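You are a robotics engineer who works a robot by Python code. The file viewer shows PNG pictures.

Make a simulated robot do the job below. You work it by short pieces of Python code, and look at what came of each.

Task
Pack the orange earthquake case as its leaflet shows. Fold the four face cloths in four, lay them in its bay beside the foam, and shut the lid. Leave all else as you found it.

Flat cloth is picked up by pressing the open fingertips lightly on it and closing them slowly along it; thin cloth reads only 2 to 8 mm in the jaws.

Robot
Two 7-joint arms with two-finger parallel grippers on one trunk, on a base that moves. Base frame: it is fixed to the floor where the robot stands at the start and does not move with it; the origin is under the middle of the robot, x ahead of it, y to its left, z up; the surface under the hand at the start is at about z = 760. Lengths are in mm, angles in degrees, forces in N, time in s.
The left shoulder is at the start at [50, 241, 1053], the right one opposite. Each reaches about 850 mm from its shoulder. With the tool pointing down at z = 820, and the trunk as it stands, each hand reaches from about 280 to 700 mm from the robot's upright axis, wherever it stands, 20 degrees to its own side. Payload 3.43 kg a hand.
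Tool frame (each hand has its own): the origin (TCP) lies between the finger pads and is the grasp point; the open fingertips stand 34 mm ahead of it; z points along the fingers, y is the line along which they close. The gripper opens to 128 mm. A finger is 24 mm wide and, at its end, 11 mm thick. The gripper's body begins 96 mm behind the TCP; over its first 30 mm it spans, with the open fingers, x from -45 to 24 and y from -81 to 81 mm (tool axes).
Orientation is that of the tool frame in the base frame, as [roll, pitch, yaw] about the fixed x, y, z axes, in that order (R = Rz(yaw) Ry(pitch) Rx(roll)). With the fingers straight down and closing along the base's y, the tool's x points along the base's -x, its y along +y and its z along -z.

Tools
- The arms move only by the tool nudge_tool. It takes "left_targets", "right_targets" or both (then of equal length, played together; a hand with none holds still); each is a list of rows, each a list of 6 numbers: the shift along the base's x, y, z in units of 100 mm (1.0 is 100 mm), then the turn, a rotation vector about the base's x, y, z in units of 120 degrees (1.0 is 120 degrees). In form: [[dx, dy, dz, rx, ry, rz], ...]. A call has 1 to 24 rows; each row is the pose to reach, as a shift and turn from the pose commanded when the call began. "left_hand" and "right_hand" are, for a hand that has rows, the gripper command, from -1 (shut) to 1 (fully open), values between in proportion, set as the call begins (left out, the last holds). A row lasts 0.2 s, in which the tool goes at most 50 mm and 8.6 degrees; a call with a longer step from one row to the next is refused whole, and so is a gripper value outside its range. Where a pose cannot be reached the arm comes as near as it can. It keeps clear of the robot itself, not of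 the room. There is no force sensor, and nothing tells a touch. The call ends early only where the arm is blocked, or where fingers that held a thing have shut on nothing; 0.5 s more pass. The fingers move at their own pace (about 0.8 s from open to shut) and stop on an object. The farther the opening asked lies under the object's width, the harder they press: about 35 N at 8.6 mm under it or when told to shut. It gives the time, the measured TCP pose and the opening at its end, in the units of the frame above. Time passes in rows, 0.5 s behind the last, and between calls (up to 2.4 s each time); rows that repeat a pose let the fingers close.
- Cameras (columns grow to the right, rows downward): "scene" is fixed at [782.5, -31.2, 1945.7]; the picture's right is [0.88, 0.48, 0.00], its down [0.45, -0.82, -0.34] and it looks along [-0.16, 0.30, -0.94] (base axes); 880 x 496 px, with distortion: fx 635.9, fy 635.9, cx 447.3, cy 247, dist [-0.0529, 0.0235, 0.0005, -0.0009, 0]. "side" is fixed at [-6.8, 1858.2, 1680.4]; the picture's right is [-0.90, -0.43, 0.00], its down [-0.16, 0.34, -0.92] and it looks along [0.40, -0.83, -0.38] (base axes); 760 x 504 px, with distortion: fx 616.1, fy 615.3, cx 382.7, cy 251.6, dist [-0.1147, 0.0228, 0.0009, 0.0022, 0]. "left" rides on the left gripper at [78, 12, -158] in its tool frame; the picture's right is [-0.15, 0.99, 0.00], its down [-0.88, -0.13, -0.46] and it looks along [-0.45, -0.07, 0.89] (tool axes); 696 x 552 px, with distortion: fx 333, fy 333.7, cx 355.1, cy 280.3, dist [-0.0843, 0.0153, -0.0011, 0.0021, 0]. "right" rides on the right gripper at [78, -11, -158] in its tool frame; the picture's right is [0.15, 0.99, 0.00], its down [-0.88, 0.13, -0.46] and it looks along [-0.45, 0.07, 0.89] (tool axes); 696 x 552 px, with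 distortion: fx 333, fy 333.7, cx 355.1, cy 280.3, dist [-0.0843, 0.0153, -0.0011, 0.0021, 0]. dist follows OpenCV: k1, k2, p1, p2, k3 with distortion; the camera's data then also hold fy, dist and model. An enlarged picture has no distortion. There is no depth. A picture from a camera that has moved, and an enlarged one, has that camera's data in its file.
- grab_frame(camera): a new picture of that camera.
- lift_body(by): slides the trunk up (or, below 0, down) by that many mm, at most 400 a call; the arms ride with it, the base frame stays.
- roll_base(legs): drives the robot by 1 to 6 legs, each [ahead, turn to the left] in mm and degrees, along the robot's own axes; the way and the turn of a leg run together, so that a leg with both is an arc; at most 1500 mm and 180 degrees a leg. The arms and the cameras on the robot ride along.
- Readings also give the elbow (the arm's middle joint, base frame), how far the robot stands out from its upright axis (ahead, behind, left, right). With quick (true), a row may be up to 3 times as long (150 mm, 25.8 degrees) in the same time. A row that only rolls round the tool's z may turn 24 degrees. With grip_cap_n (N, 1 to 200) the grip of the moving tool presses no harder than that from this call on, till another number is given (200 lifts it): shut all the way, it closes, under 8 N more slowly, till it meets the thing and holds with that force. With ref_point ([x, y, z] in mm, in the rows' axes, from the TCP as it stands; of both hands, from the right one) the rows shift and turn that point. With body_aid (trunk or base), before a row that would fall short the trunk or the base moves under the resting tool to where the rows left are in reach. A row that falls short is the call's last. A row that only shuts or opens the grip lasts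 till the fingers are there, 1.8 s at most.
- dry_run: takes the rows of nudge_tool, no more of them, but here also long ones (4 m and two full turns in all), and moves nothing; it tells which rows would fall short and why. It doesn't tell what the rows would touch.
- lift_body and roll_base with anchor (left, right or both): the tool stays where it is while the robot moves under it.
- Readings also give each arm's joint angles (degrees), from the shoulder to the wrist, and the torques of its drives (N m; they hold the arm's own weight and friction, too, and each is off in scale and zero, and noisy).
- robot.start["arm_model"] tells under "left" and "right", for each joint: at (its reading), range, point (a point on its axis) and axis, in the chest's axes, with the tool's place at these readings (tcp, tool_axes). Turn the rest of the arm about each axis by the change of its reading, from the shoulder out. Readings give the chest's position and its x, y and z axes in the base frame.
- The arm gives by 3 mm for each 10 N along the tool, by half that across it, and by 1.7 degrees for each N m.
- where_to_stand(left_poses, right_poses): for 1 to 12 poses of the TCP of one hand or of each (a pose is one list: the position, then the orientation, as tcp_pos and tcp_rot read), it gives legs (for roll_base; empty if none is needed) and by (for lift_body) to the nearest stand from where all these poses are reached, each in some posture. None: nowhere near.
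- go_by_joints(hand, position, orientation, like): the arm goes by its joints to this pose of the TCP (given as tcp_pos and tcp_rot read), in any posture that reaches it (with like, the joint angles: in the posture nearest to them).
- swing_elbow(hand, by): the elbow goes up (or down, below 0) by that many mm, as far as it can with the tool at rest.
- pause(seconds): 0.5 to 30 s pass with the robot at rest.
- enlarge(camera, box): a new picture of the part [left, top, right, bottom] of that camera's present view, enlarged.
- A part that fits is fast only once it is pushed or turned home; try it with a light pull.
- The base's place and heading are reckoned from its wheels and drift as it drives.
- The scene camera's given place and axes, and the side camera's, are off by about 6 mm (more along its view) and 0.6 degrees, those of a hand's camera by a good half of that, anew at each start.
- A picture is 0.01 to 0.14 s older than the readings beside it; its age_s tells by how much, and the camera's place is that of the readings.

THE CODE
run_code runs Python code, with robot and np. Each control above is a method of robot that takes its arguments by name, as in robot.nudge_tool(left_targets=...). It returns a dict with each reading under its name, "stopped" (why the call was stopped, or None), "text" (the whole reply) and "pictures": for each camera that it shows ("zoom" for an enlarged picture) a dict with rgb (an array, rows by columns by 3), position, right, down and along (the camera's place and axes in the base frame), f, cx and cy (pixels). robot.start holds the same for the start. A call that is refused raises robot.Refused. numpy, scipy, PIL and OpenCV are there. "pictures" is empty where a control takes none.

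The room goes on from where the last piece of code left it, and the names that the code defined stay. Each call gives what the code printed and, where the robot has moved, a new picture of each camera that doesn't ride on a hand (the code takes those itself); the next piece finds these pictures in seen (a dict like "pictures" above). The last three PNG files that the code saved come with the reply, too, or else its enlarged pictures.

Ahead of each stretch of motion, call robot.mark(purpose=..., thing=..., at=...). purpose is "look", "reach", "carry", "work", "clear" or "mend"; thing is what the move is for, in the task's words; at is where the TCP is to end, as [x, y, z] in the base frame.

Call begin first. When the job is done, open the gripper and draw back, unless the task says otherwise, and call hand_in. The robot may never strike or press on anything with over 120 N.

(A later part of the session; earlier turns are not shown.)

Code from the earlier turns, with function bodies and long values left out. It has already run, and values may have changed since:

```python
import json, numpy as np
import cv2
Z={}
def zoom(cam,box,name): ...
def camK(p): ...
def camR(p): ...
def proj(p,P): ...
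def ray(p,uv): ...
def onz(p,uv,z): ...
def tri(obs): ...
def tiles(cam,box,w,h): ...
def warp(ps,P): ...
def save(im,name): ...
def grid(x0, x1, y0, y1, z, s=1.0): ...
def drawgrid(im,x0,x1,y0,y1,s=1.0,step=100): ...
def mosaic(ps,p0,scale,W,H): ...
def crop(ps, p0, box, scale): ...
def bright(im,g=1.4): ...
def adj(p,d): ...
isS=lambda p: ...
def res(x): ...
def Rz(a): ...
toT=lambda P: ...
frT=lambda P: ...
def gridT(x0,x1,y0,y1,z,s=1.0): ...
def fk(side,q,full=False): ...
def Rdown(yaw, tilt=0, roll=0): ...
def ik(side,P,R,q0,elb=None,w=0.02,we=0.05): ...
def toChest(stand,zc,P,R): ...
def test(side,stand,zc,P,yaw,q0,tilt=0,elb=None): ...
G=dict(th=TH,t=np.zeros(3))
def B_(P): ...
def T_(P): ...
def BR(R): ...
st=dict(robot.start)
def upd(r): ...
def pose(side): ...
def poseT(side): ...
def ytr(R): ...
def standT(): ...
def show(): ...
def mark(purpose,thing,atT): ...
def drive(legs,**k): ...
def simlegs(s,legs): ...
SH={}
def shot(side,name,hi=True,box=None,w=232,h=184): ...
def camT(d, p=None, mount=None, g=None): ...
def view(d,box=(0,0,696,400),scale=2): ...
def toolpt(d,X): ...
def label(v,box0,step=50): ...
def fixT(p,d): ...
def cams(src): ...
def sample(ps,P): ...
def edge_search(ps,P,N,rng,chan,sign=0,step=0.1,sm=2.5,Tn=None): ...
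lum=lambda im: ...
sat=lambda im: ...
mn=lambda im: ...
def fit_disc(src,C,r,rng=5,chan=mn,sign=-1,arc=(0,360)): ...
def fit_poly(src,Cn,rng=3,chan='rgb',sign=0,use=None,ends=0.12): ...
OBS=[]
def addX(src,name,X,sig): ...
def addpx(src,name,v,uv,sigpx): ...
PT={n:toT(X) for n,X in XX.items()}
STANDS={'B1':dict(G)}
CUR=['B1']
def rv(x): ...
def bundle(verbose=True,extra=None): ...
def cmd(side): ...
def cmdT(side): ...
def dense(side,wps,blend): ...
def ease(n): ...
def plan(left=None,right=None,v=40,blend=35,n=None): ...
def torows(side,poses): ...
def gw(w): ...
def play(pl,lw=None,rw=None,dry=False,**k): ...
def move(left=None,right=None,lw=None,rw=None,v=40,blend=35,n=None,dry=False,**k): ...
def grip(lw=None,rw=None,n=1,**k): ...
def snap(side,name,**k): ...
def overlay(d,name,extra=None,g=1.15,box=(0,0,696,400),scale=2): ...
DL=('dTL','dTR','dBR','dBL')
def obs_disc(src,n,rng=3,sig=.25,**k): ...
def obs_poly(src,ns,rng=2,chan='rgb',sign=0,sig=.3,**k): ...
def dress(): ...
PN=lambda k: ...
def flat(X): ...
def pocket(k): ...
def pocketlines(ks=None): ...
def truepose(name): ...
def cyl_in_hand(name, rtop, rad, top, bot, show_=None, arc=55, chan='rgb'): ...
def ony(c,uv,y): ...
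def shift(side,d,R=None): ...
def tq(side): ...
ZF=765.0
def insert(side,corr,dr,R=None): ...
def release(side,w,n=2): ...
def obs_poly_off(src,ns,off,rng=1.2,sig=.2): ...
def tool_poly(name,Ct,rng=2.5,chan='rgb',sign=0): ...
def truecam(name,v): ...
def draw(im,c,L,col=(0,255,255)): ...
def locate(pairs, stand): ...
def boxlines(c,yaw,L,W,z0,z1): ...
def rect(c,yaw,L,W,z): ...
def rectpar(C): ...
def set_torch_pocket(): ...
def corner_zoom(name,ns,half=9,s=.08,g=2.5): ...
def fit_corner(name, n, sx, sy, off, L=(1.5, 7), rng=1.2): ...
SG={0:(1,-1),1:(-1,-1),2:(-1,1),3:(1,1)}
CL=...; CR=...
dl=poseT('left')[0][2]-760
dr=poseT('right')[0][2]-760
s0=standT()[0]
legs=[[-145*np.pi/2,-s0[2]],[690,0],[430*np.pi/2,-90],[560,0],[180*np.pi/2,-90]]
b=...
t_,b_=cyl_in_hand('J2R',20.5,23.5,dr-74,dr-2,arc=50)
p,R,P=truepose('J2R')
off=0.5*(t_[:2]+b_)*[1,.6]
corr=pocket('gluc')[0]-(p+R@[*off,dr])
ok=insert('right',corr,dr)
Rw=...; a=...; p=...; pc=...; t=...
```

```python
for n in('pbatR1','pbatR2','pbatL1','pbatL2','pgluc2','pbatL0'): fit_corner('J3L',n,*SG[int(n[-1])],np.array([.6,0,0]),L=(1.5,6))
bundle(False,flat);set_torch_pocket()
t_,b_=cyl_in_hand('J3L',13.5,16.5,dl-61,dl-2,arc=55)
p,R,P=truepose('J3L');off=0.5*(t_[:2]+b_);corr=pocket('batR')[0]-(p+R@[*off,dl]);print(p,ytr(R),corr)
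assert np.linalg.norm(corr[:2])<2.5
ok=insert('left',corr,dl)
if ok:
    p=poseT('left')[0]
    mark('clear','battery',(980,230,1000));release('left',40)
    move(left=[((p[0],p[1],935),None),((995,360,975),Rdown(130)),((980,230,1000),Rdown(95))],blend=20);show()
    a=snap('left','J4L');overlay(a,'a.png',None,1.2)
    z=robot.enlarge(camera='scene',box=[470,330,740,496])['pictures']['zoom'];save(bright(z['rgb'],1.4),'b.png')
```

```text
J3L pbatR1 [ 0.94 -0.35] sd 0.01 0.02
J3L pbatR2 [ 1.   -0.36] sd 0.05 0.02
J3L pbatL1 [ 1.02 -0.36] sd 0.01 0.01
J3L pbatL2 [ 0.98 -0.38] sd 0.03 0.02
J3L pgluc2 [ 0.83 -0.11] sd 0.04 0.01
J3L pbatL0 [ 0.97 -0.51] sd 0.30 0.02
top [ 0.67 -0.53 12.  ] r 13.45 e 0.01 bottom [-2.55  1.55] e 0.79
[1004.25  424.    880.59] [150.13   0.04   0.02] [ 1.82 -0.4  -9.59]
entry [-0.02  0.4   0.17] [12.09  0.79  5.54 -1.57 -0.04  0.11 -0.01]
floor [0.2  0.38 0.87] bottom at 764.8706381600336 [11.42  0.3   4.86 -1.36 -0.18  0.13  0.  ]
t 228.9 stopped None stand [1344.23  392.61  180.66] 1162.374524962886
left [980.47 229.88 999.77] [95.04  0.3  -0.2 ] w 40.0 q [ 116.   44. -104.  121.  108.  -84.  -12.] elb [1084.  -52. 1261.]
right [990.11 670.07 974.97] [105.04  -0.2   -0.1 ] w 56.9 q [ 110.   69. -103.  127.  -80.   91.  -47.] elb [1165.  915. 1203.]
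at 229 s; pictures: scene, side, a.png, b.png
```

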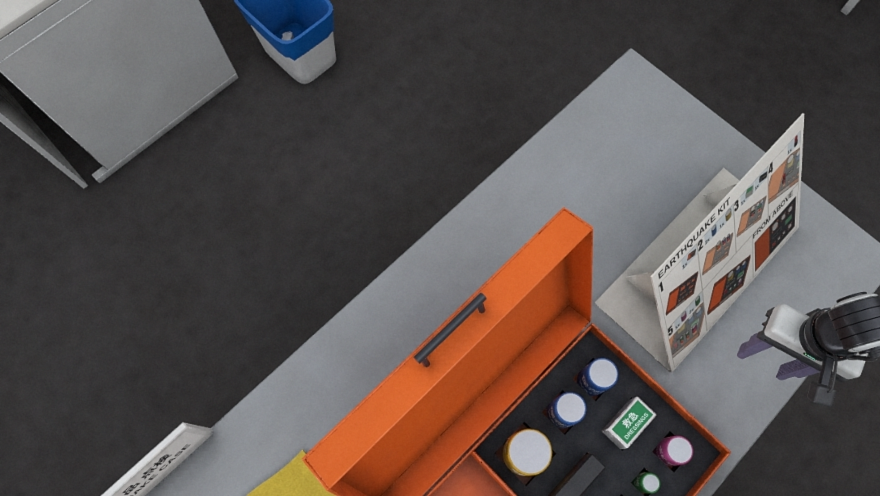

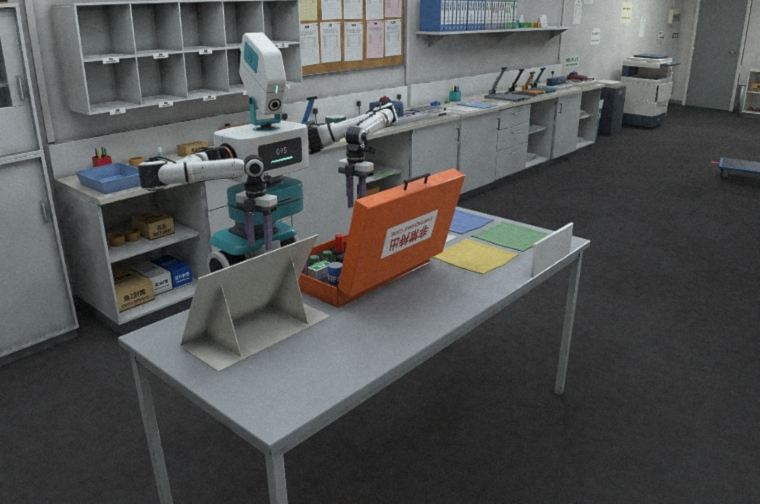

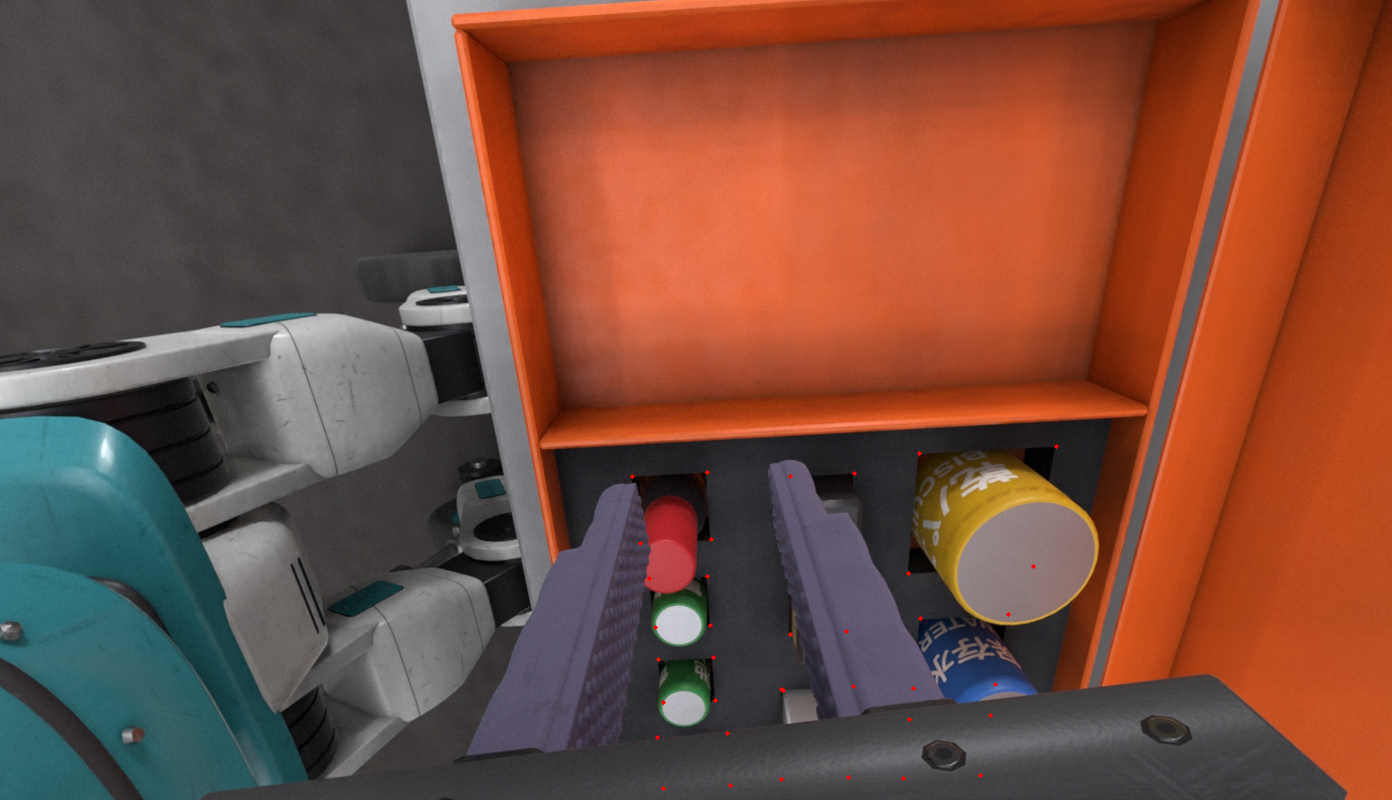

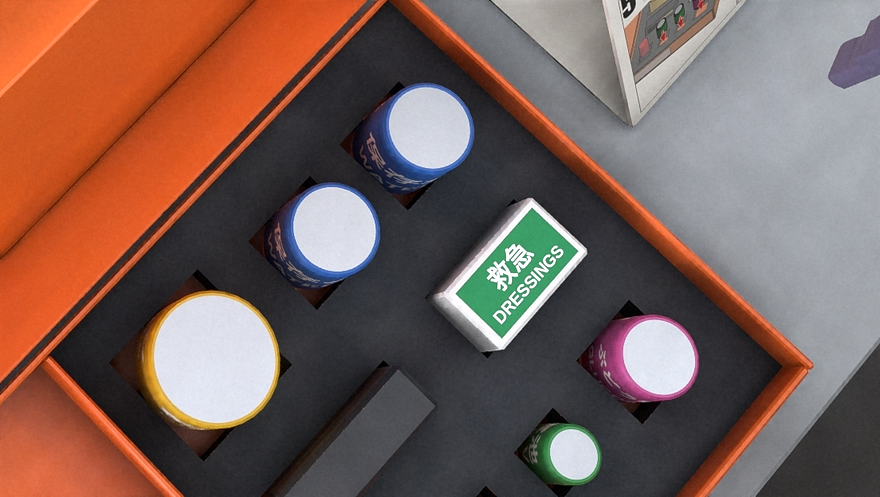

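```python
c=camT(a,a['v'])
fl=onz(c,[(510,63),(1153,22),(1088,380),(561,410)],765);rim=onz(c,[(455,17),(541,443),(1146,411)],827);print(fl,rim)
for n,X in zip(('bayFL','bayBL','bayBR','bayFR'),fl): PT[n]=X
for n,X in zip(('rimFL','divF','divB'),rim): PT[n]=X
for n in ('bisc','gluc','bat1','bat2','watA','watB','torch','rad1','rad2','rad3')+DL: PT['old_'+n]=PT.pop(n)
print('leg',onz(camT(SH['H1L'],SH['H1L']['v']),[(966,174),(970,196)],0))
mark('reach','face cloths',(963,-90,795))
s0=standT()[0];legs=[[-170*np.pi/2,270-s0[2]],[615,0],[180*np.pi/2,-90]]
print(simlegs(s0,legs))
r=drive(legs);show()
STANDS['C1']=dict(G);CUR[0]='C1'
PTold={k:PT.pop(k) for k in list(PT) if k.startswith('old_')}
a=snap('left','K1L');b=snap('right','K1R');overlay(a,'a.png',None,1.0);overlay(b,'b.png',None,1.1)
```

```text
[[1066.9    77.57  765.  ]
 [ 761.14   77.95  765.  ]
 [ 757.58  245.27  765.  ]
 [1068.67  245.59  765.  ]] [[1071.66   73.03  827.  ]
 [1067.23  246.78  827.  ]
 [ 759.55  247.44  827.  ]]
leg [[1066.14 1117.05    0.  ]
 [1066.95 1085.8     0.  ]]
[(1514, 564, np.float64(270.0)), (1514, -51, np.float64(270.0)), (1334, -231, np.float64(180.0))]
t 240.0 stopped None stand [1321.16 -218.12  179.84] 1162.4745249628859
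left [ 954.35 -375.82  999.67] [93.94  0.1  -0.2 ] w 40.0 q [ 116.   44. -104.  121.  108.  -84.  -12.] elb [1053. -658. 1261.]
right [971.03  64.24 974.77] [103.84  -0.     0.  ] w 56.9 q [ 110.   69. -102.  127.  -80.   91.  -47.] elb [1150.  306. 1203.]
at 240 s; pictures: scene, side, a.png, b.png
```

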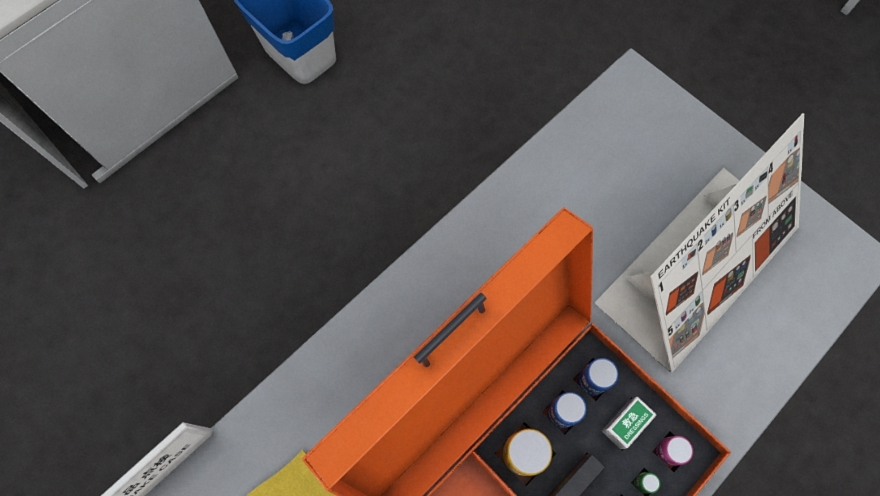

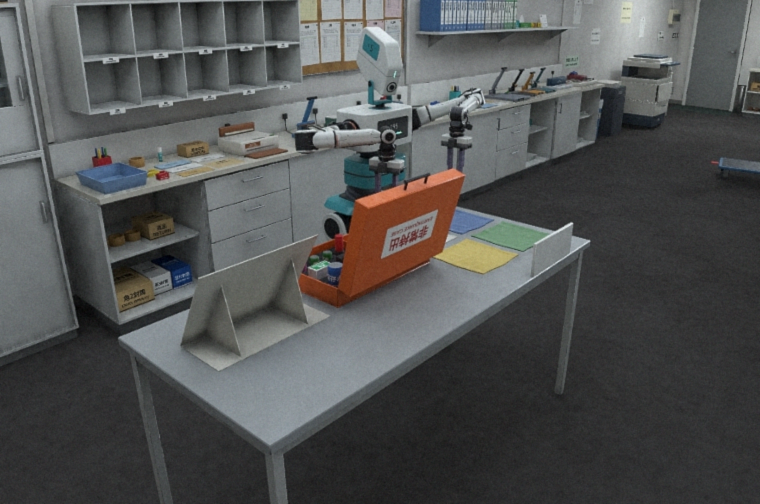

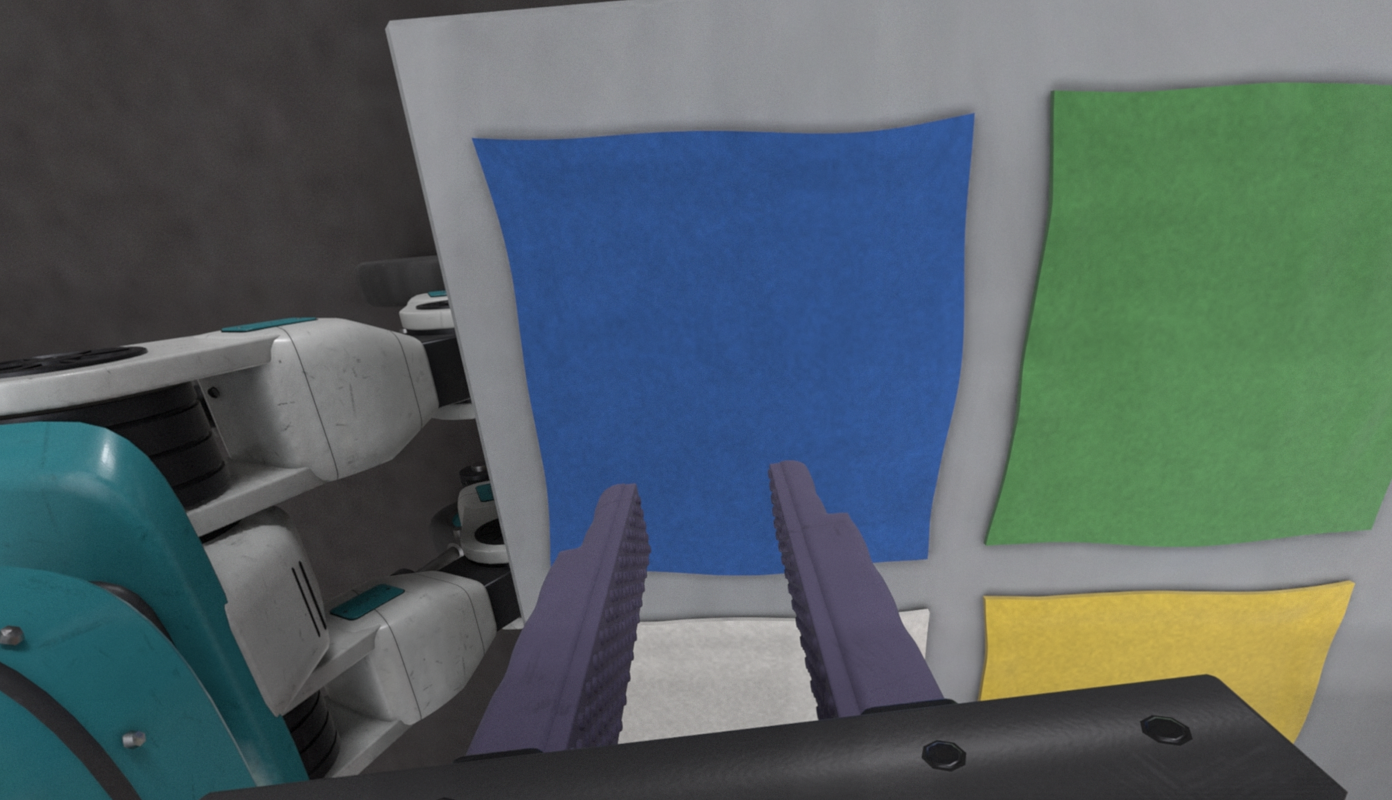

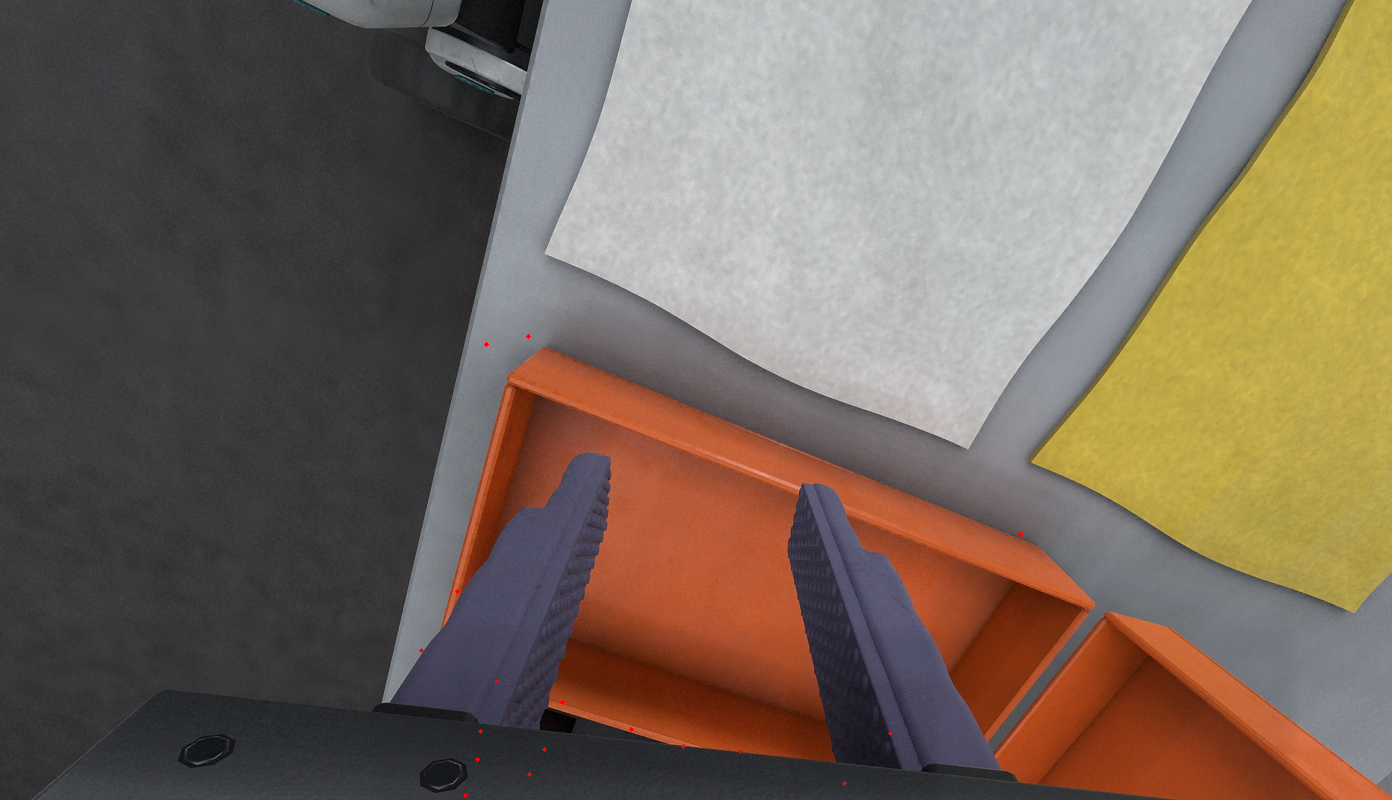

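```python
cF=truecam('F1L',SH['F1L']['v']);cJ=truecam('J1L',SH['J1L']['v'])
for n,u1,u2 in(('wFR',(1097,109),(1118,81)),('wBR',(1081,551),(1153,534)),('yFR',(1090,598),(1170,579))):
    print(n,onz(cF,u1,764),onz(cJ,u2,764));PT[n]=(onz(cF,u1,764)+onz(cJ,u2,764))/2
print('edge',onz(cF,[(0,357),(1225,6)],760))
PT['rimBL']=np.array([754,73,827.])
locate([('K1R',(508,381),'rimFL'),('K1R',(1094,606),'rimBL'),('K1R',(545,254),'wFR'),('K1R',(968,448),'wBR'),('K1R',(1031,462),'yFR')],'C1');show()
a=SH['K1L'];b=SH['K1R']
print('edge',onz(camT(a,a['v']),[(389,25),(520,620)],760),onz(camT(b,b['v']),[(548,2),(388,700)],760))
def ortho(names,bb=(500,1130,-580,280),z=764,s=.6,g=1.0,step=50):
    out=[]
    for n in names:
        ps=cams(n)[0];out.append(drawgrid2(bright(warp(ps,grid(*bb,z,s)),g),bb,s,step))
    return out
def drawgrid2(im,bb,s,step):
    im=im.copy();x0,x1,y0,y1=bb
    xs=range(int(np.ceil(x0/step))*step,int(x1),step);ys=range(int(np.ceil(y0/step))*step,int(y1),step)
    for x in xs:
        for y in ys: cv2.drawMarker(im,(int((y-y0)/s),int((x-x0)/s)),(255,0,0),cv2.MARKER_CROSS,7,1)
        cv2.putText(im,str(x),(2,int((x-x0)/s)+4),0,0.45,(255,60,60),1)
    for y in ys: cv2.putText(im,str(y),(int((y-y0)/s)-14,12),0,0.45,(255,60,60),1)
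    return im
o=ortho(['K1L','K1R']);save(o[0],'a.png');save(o[1],'b.png')
z=robot.enlarge(camera='right',box=[500,100,660,260])['pictures']['zoom'];save(z['rgb'],'c.png')
```

```text
wFR [1083.68   26.57  764.  ] [1083.87   26.02  764.  ]
wBR [833.    32.84 764.  ] [832.84  33.18 764.  ]
yFR [794.32  26.58 764.  ] [794.84  25.91 764.  ]
edge [[1111.52  641.65  760.  ]
 [1111.42  -34.07  760.  ]]
turn 0.03 shift [ 13.82 -10.97] res [1.38 0.44 1.07 0.55 0.16]
t 240.0 stopped None stand [1335.11 -228.89  179.87] 1162.4745249628859
left [ 968.37 -386.76  999.67] [93.97  0.1  -0.2 ] w 40.0 q [ 116.   44. -104.  121.  108.  -84.  -12.] elb [1067. -669. 1261.]
right [984.85  53.31 974.77] [103.87  -0.     0.  ] w 56.9 q [ 110.   69. -102.  127.  -80.   91.  -47.] elb [1163.  296. 1203.]
edge [[1107.57 -561.33  760.  ]
 [1113.02 -227.38  760.  ]] [[1109.61  -71.63  760.  ]
 [1109.43  343.6   760.  ]]
at 240 s; pictures: a.png, b.png, c.png
```

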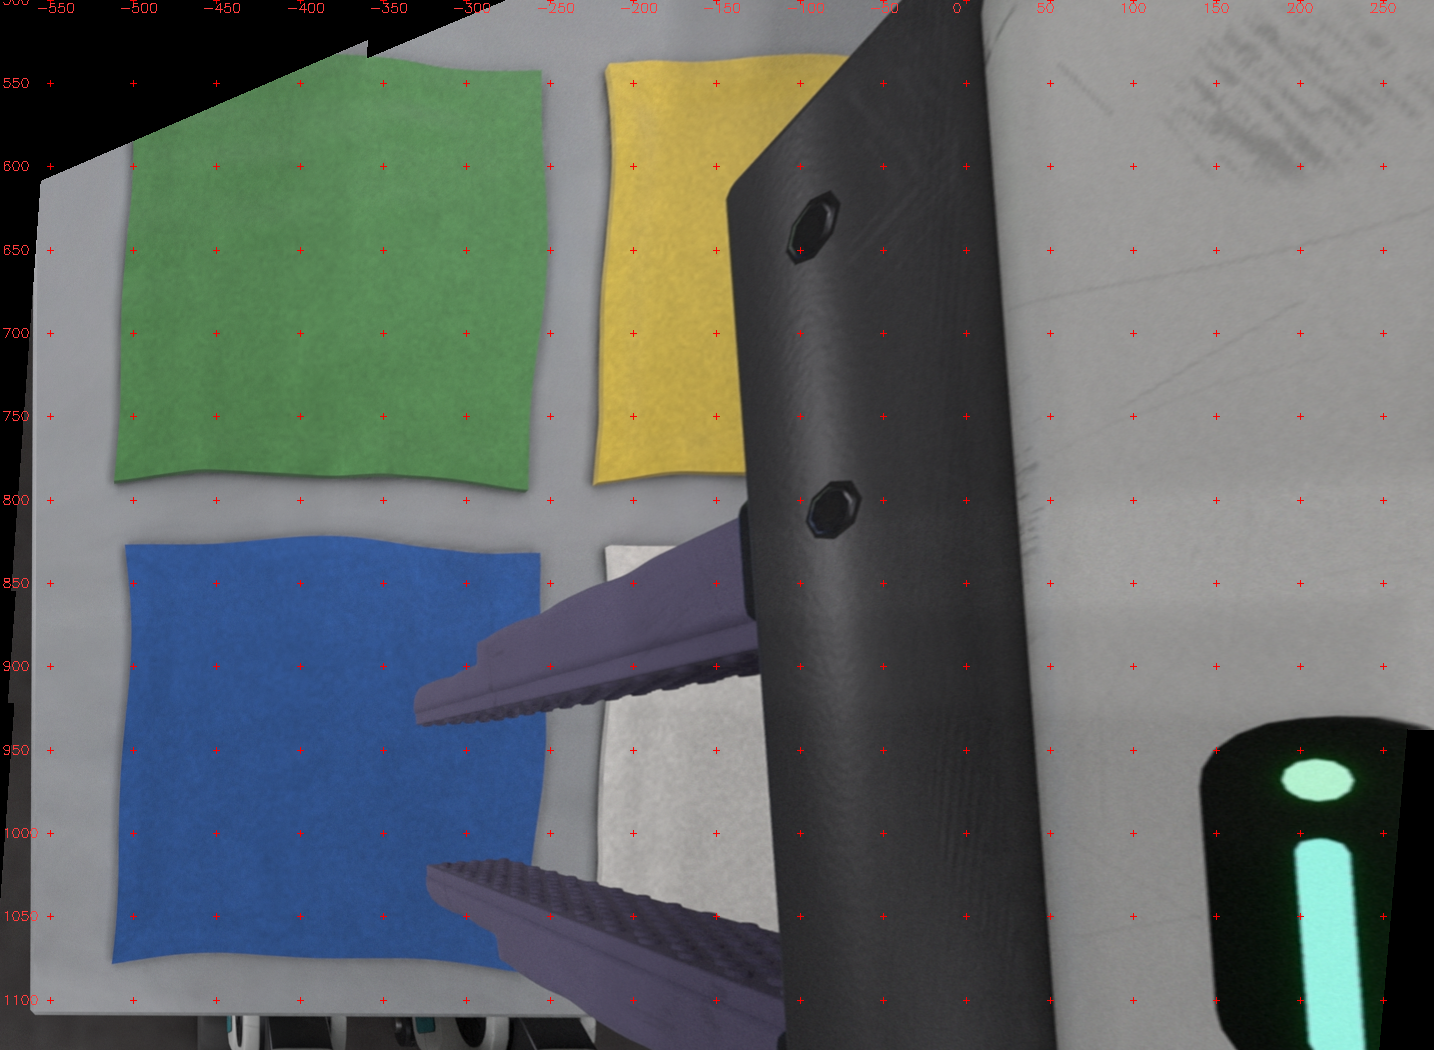

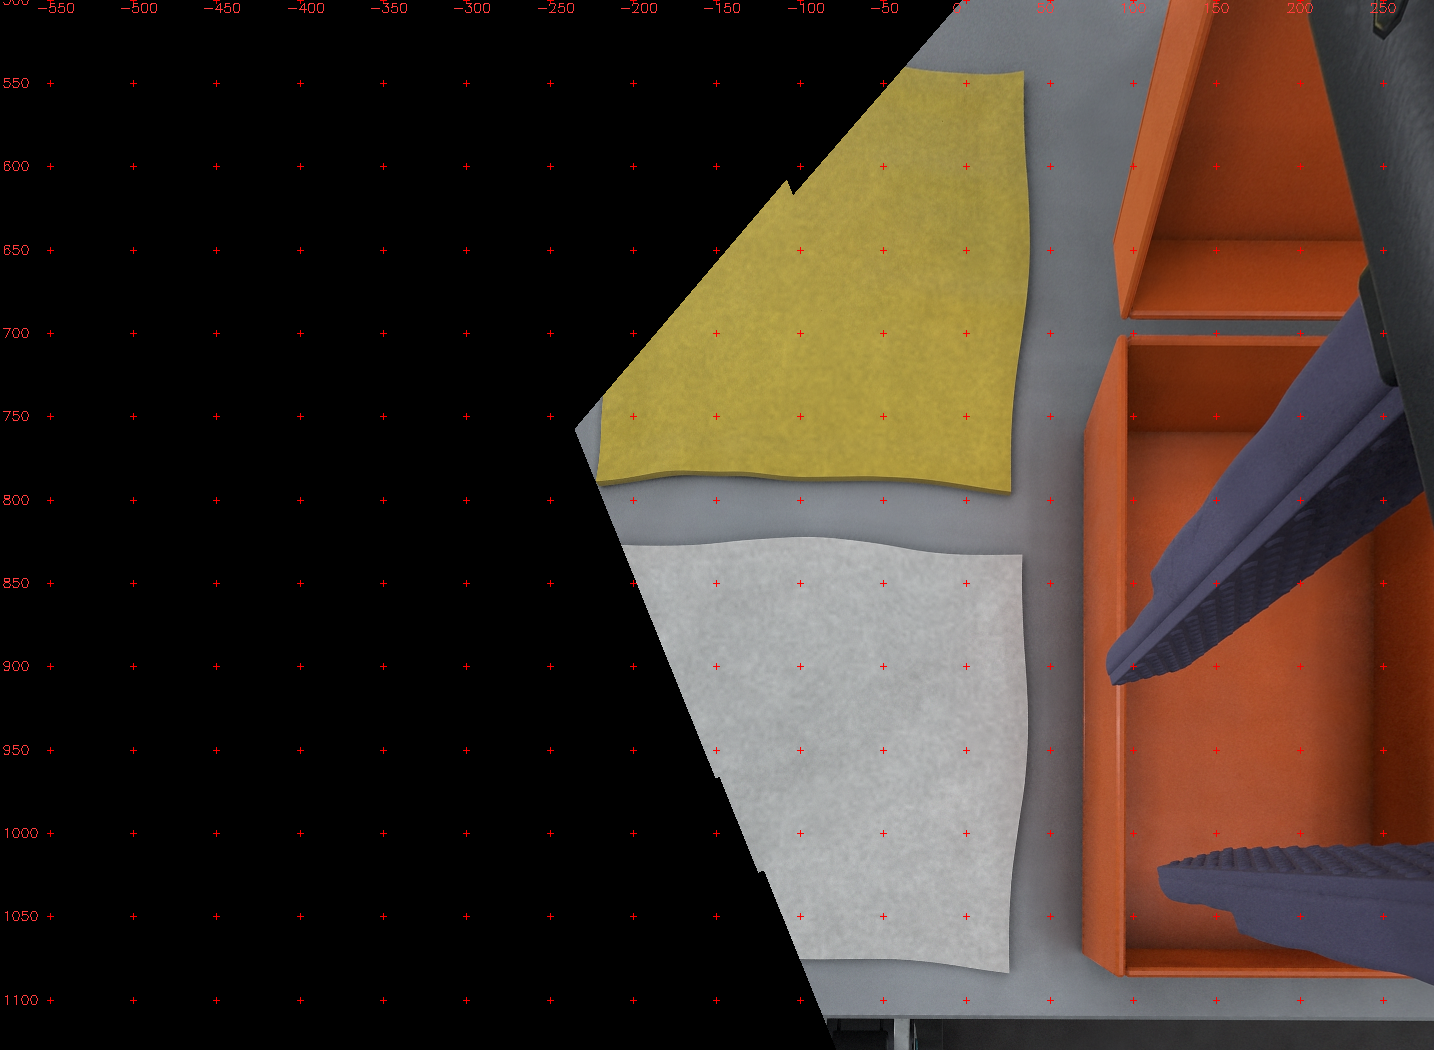

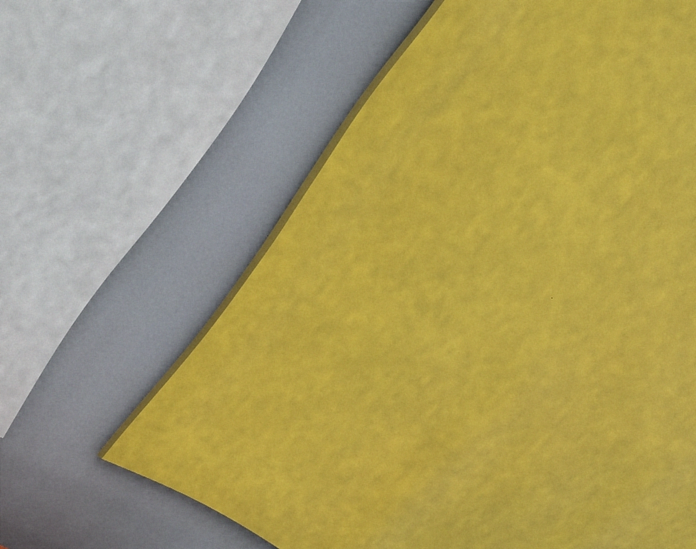

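```python
CLOTH=dict(blue=(951.5,-381),white=(952,-93),yellow=(662,-93),green=(662,-381))
cx,cy=CLOTH['blue']
Lw=[((cx,cy-100,900),Rdown(90)),((cx,cy-100,812),None)]
Rw=[((cx+8,cy+190,930),Rdown(92)),((cx,cy+100,870),Rdown(90)),((cx,cy+100,812),None)]
t=move(Lw,Rw,dry=True,blend=25)
if 'every row' in t:
    mark('reach','blue face cloth',(cx,cy+100,795))
    move(Lw,Rw,lw=46,rw=46,blend=25);show();print(tq('left'),tq('right'))
def look(tag,box=(410,170,560,270),g=1.2):
    ims=[]
    for s in('left','right'):
        d=snap(s,tag+s[0].upper(),w=348,h=276);d['v']=view(d,(0,0,696,400),1.15);ims.append(bright(d['v']['rgb'],1.0 if s=='left' else 1.15))
    save(np.hstack(ims),'a.png')
    z=robot.enlarge(camera='side',box=list(box))['pictures']['zoom'];Z[tag]=z;save(bright(z['rgb'],g),'b.png')
look('K2')
```

```text
dry 12 every row is in reach
t 242.9 stopped None stand [1334.89 -228.87  179.86] 1160.5745249628858
left [ 951.13 -480.79  811.57] [89.87 -0.2  -0.2 ] w 46.1 q [  96.   55. -119.  117.   81.  -67.  -27.] elb [1093. -715. 1170.]
right [ 951.23 -280.85  811.57] [90.17 -0.1   0.  ] w 45.7 q [  88.    2. -109.   90.  -92.   71.   -1.] elb [ 976.    3. 1145.]
[10.72 -0.58  5.31  0.75 -0.06  0.06  0.02] [18.86 -1.43  7.84  0.49 -0.23 -0.17  0.04]
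at 243 s; pictures: scene, side, a.png, b.png
```

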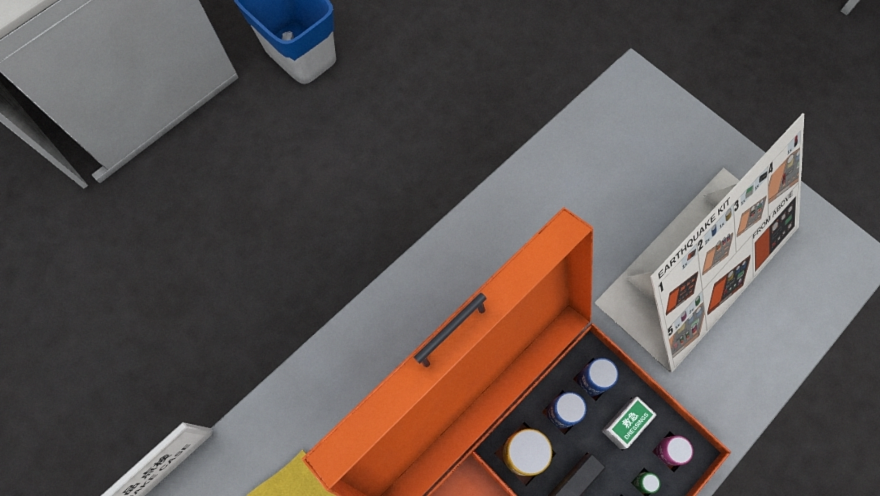

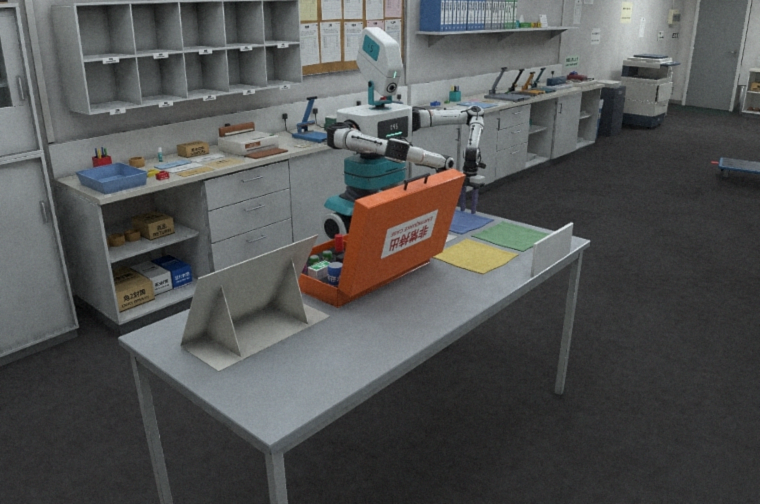

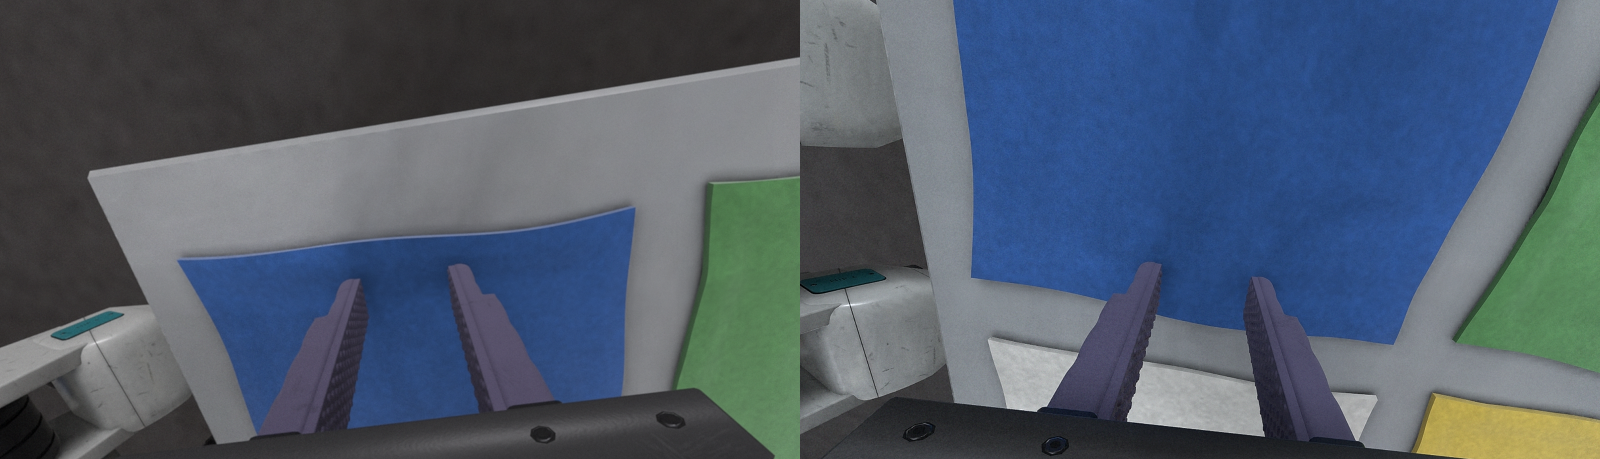

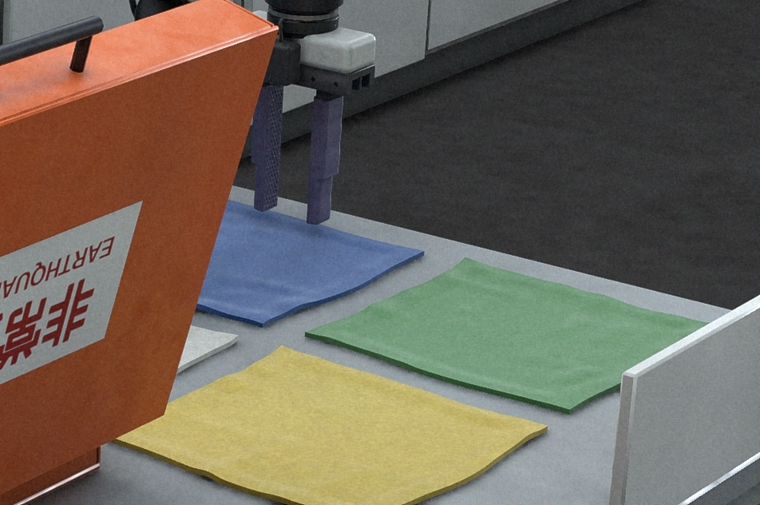

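```python
def dev(): 
    for s in('left','right'): print(s,poseT(s)[0],'dev',poseT(s)[0]-cmdT(s)[0],'w',st[s+'_grip_width'],tq(s)[:4])
move([((cx,cy-100,795),None)],[((cx,cy+100,795),None)],n=3);dev();look('K3')
```

```text
left [ 951.39 -480.36  797.57] dev [-0.11  0.64  2.57] w 45.9 [ 8.48 -1.88  3.94  0.08]
right [ 951.51 -280.74  797.47] dev [0.01 0.26 2.47] w 45.7 [14.96 -2.25  6.27 -0.13]
at 244 s; pictures: scene, side, a.png, b.png
```

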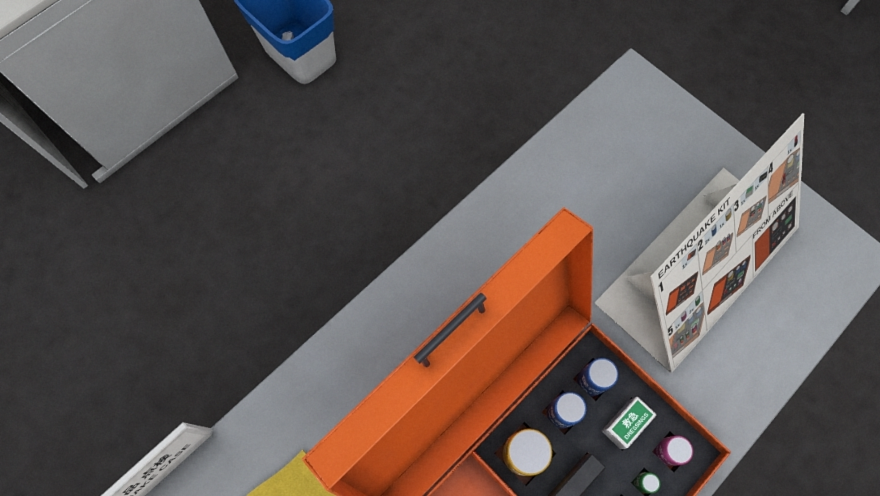

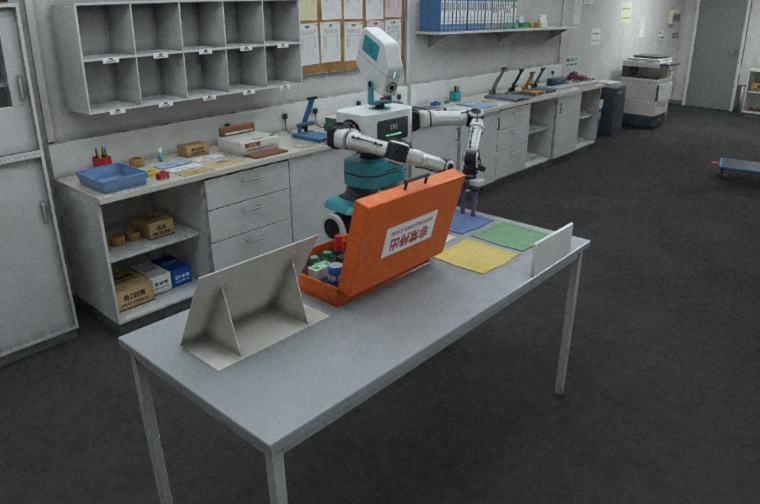

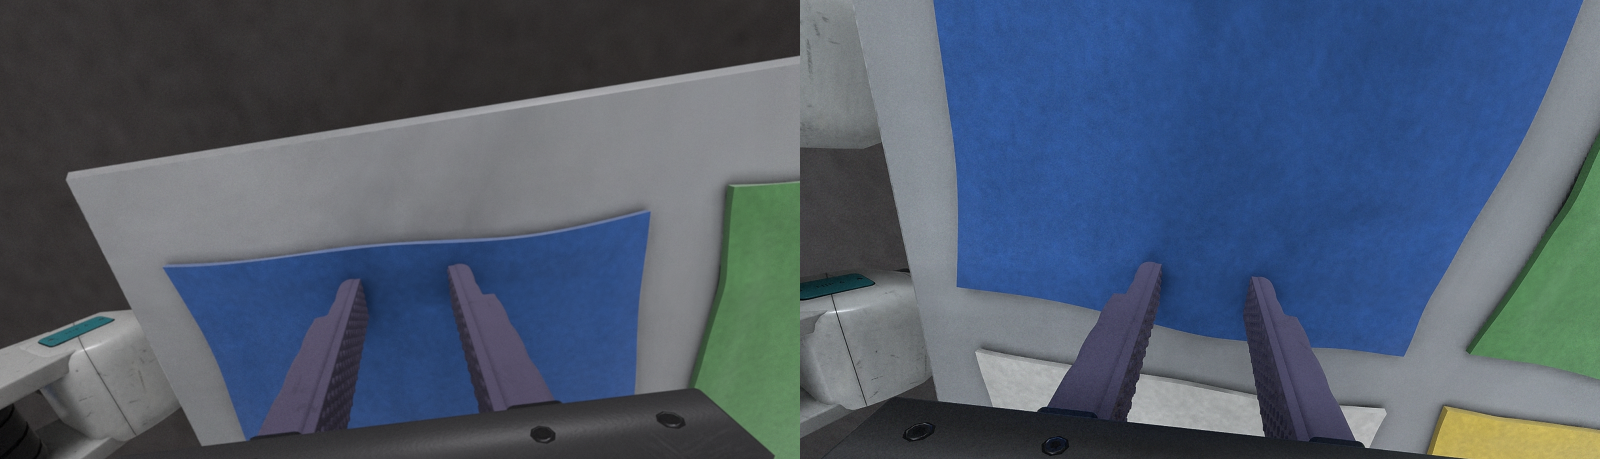

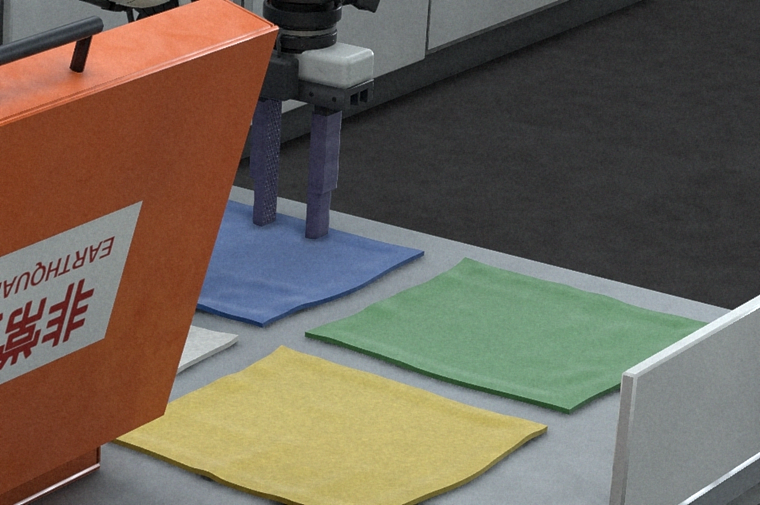

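```python
mark('work','blue face cloth',(cx,cy+100,797))
t0=st['time_s'];r=grip(lw=0,rw=0,grip_cap_n=25);print(st['time_s']-t0);dev();look('K4')
```

```text
off by right [ 0.01 -0.96  3.77]
3.3000000000000114
left [ 951.63 -480.16  797.47] dev [0.13 0.84 2.47] w 9.2 [ 8.62 -0.42  3.21  0.69]
right [ 951.86 -281.89  798.77] dev [ 0.36 -0.89  3.77] w 5.8 [14.13 -1.58  4.92  0.03]
at 247 s; pictures: scene, side, a.png, b.png
```

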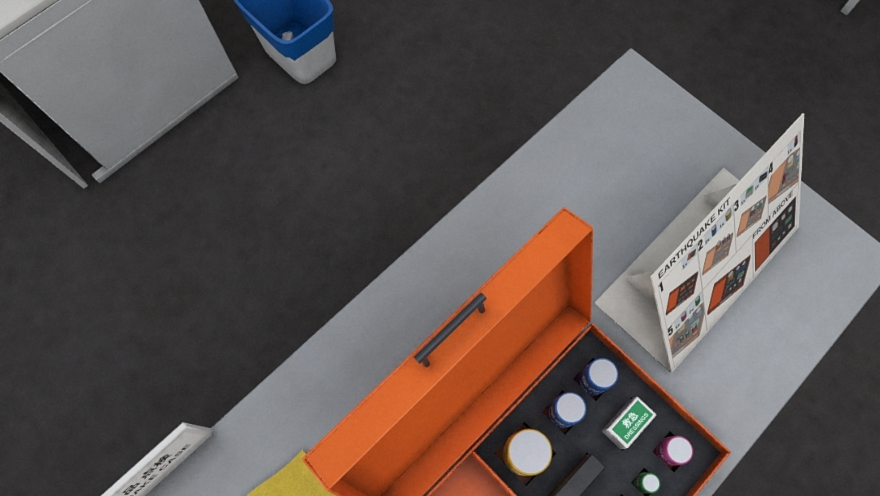

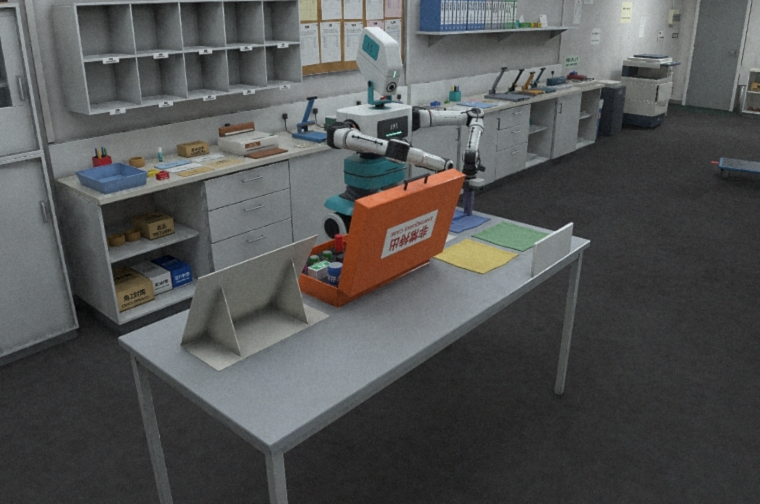

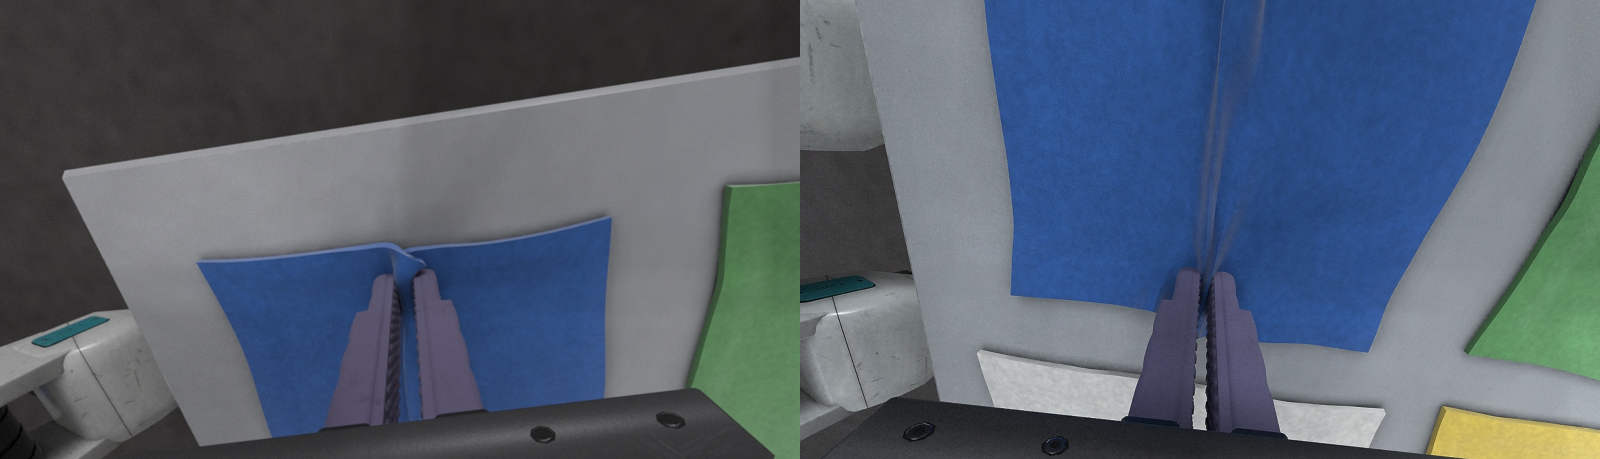

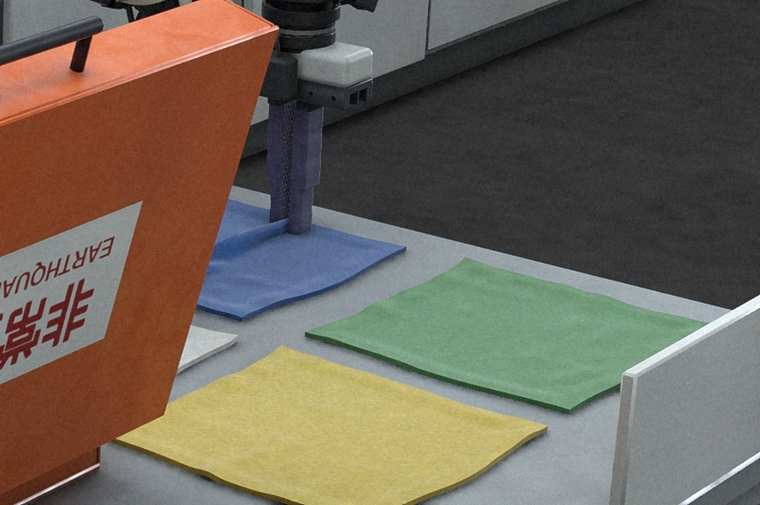

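```python
def both(path,yl,yr,rolls=None,**k):
    # path: (x, fingertip height, lean) ; lean>0: the hand leans toward the robot (+X)
    W={}
    for s,y in(('left',yl),('right',yr)):
        W[s]=[]
        for x,h,ln in path:
            R=rv([0,ln,0])@Rdown(90);W[s].append((np.array([x,y,760+h])-34*R[:,2],R))
    return W
W=both([(cx-8,40,0),(cx-35,85,0),(cx-75,128,0)],cy-100,cy+100)
move(W['left'],W['right'],v=24,blend=15);dev();look('K5')
```

```text
left [ 876.57 -480.69  922.37] dev [0.07 0.31 0.37] w 8.6 [12.4  -1.13  5.58 -0.93]
right [ 876.6  -281.1   921.77] dev [ 0.1  -0.1  -0.23] w 5.8 [20.87 -0.69  7.51 -0.73]
at 251 s; pictures: scene, side, a.png, b.png
```

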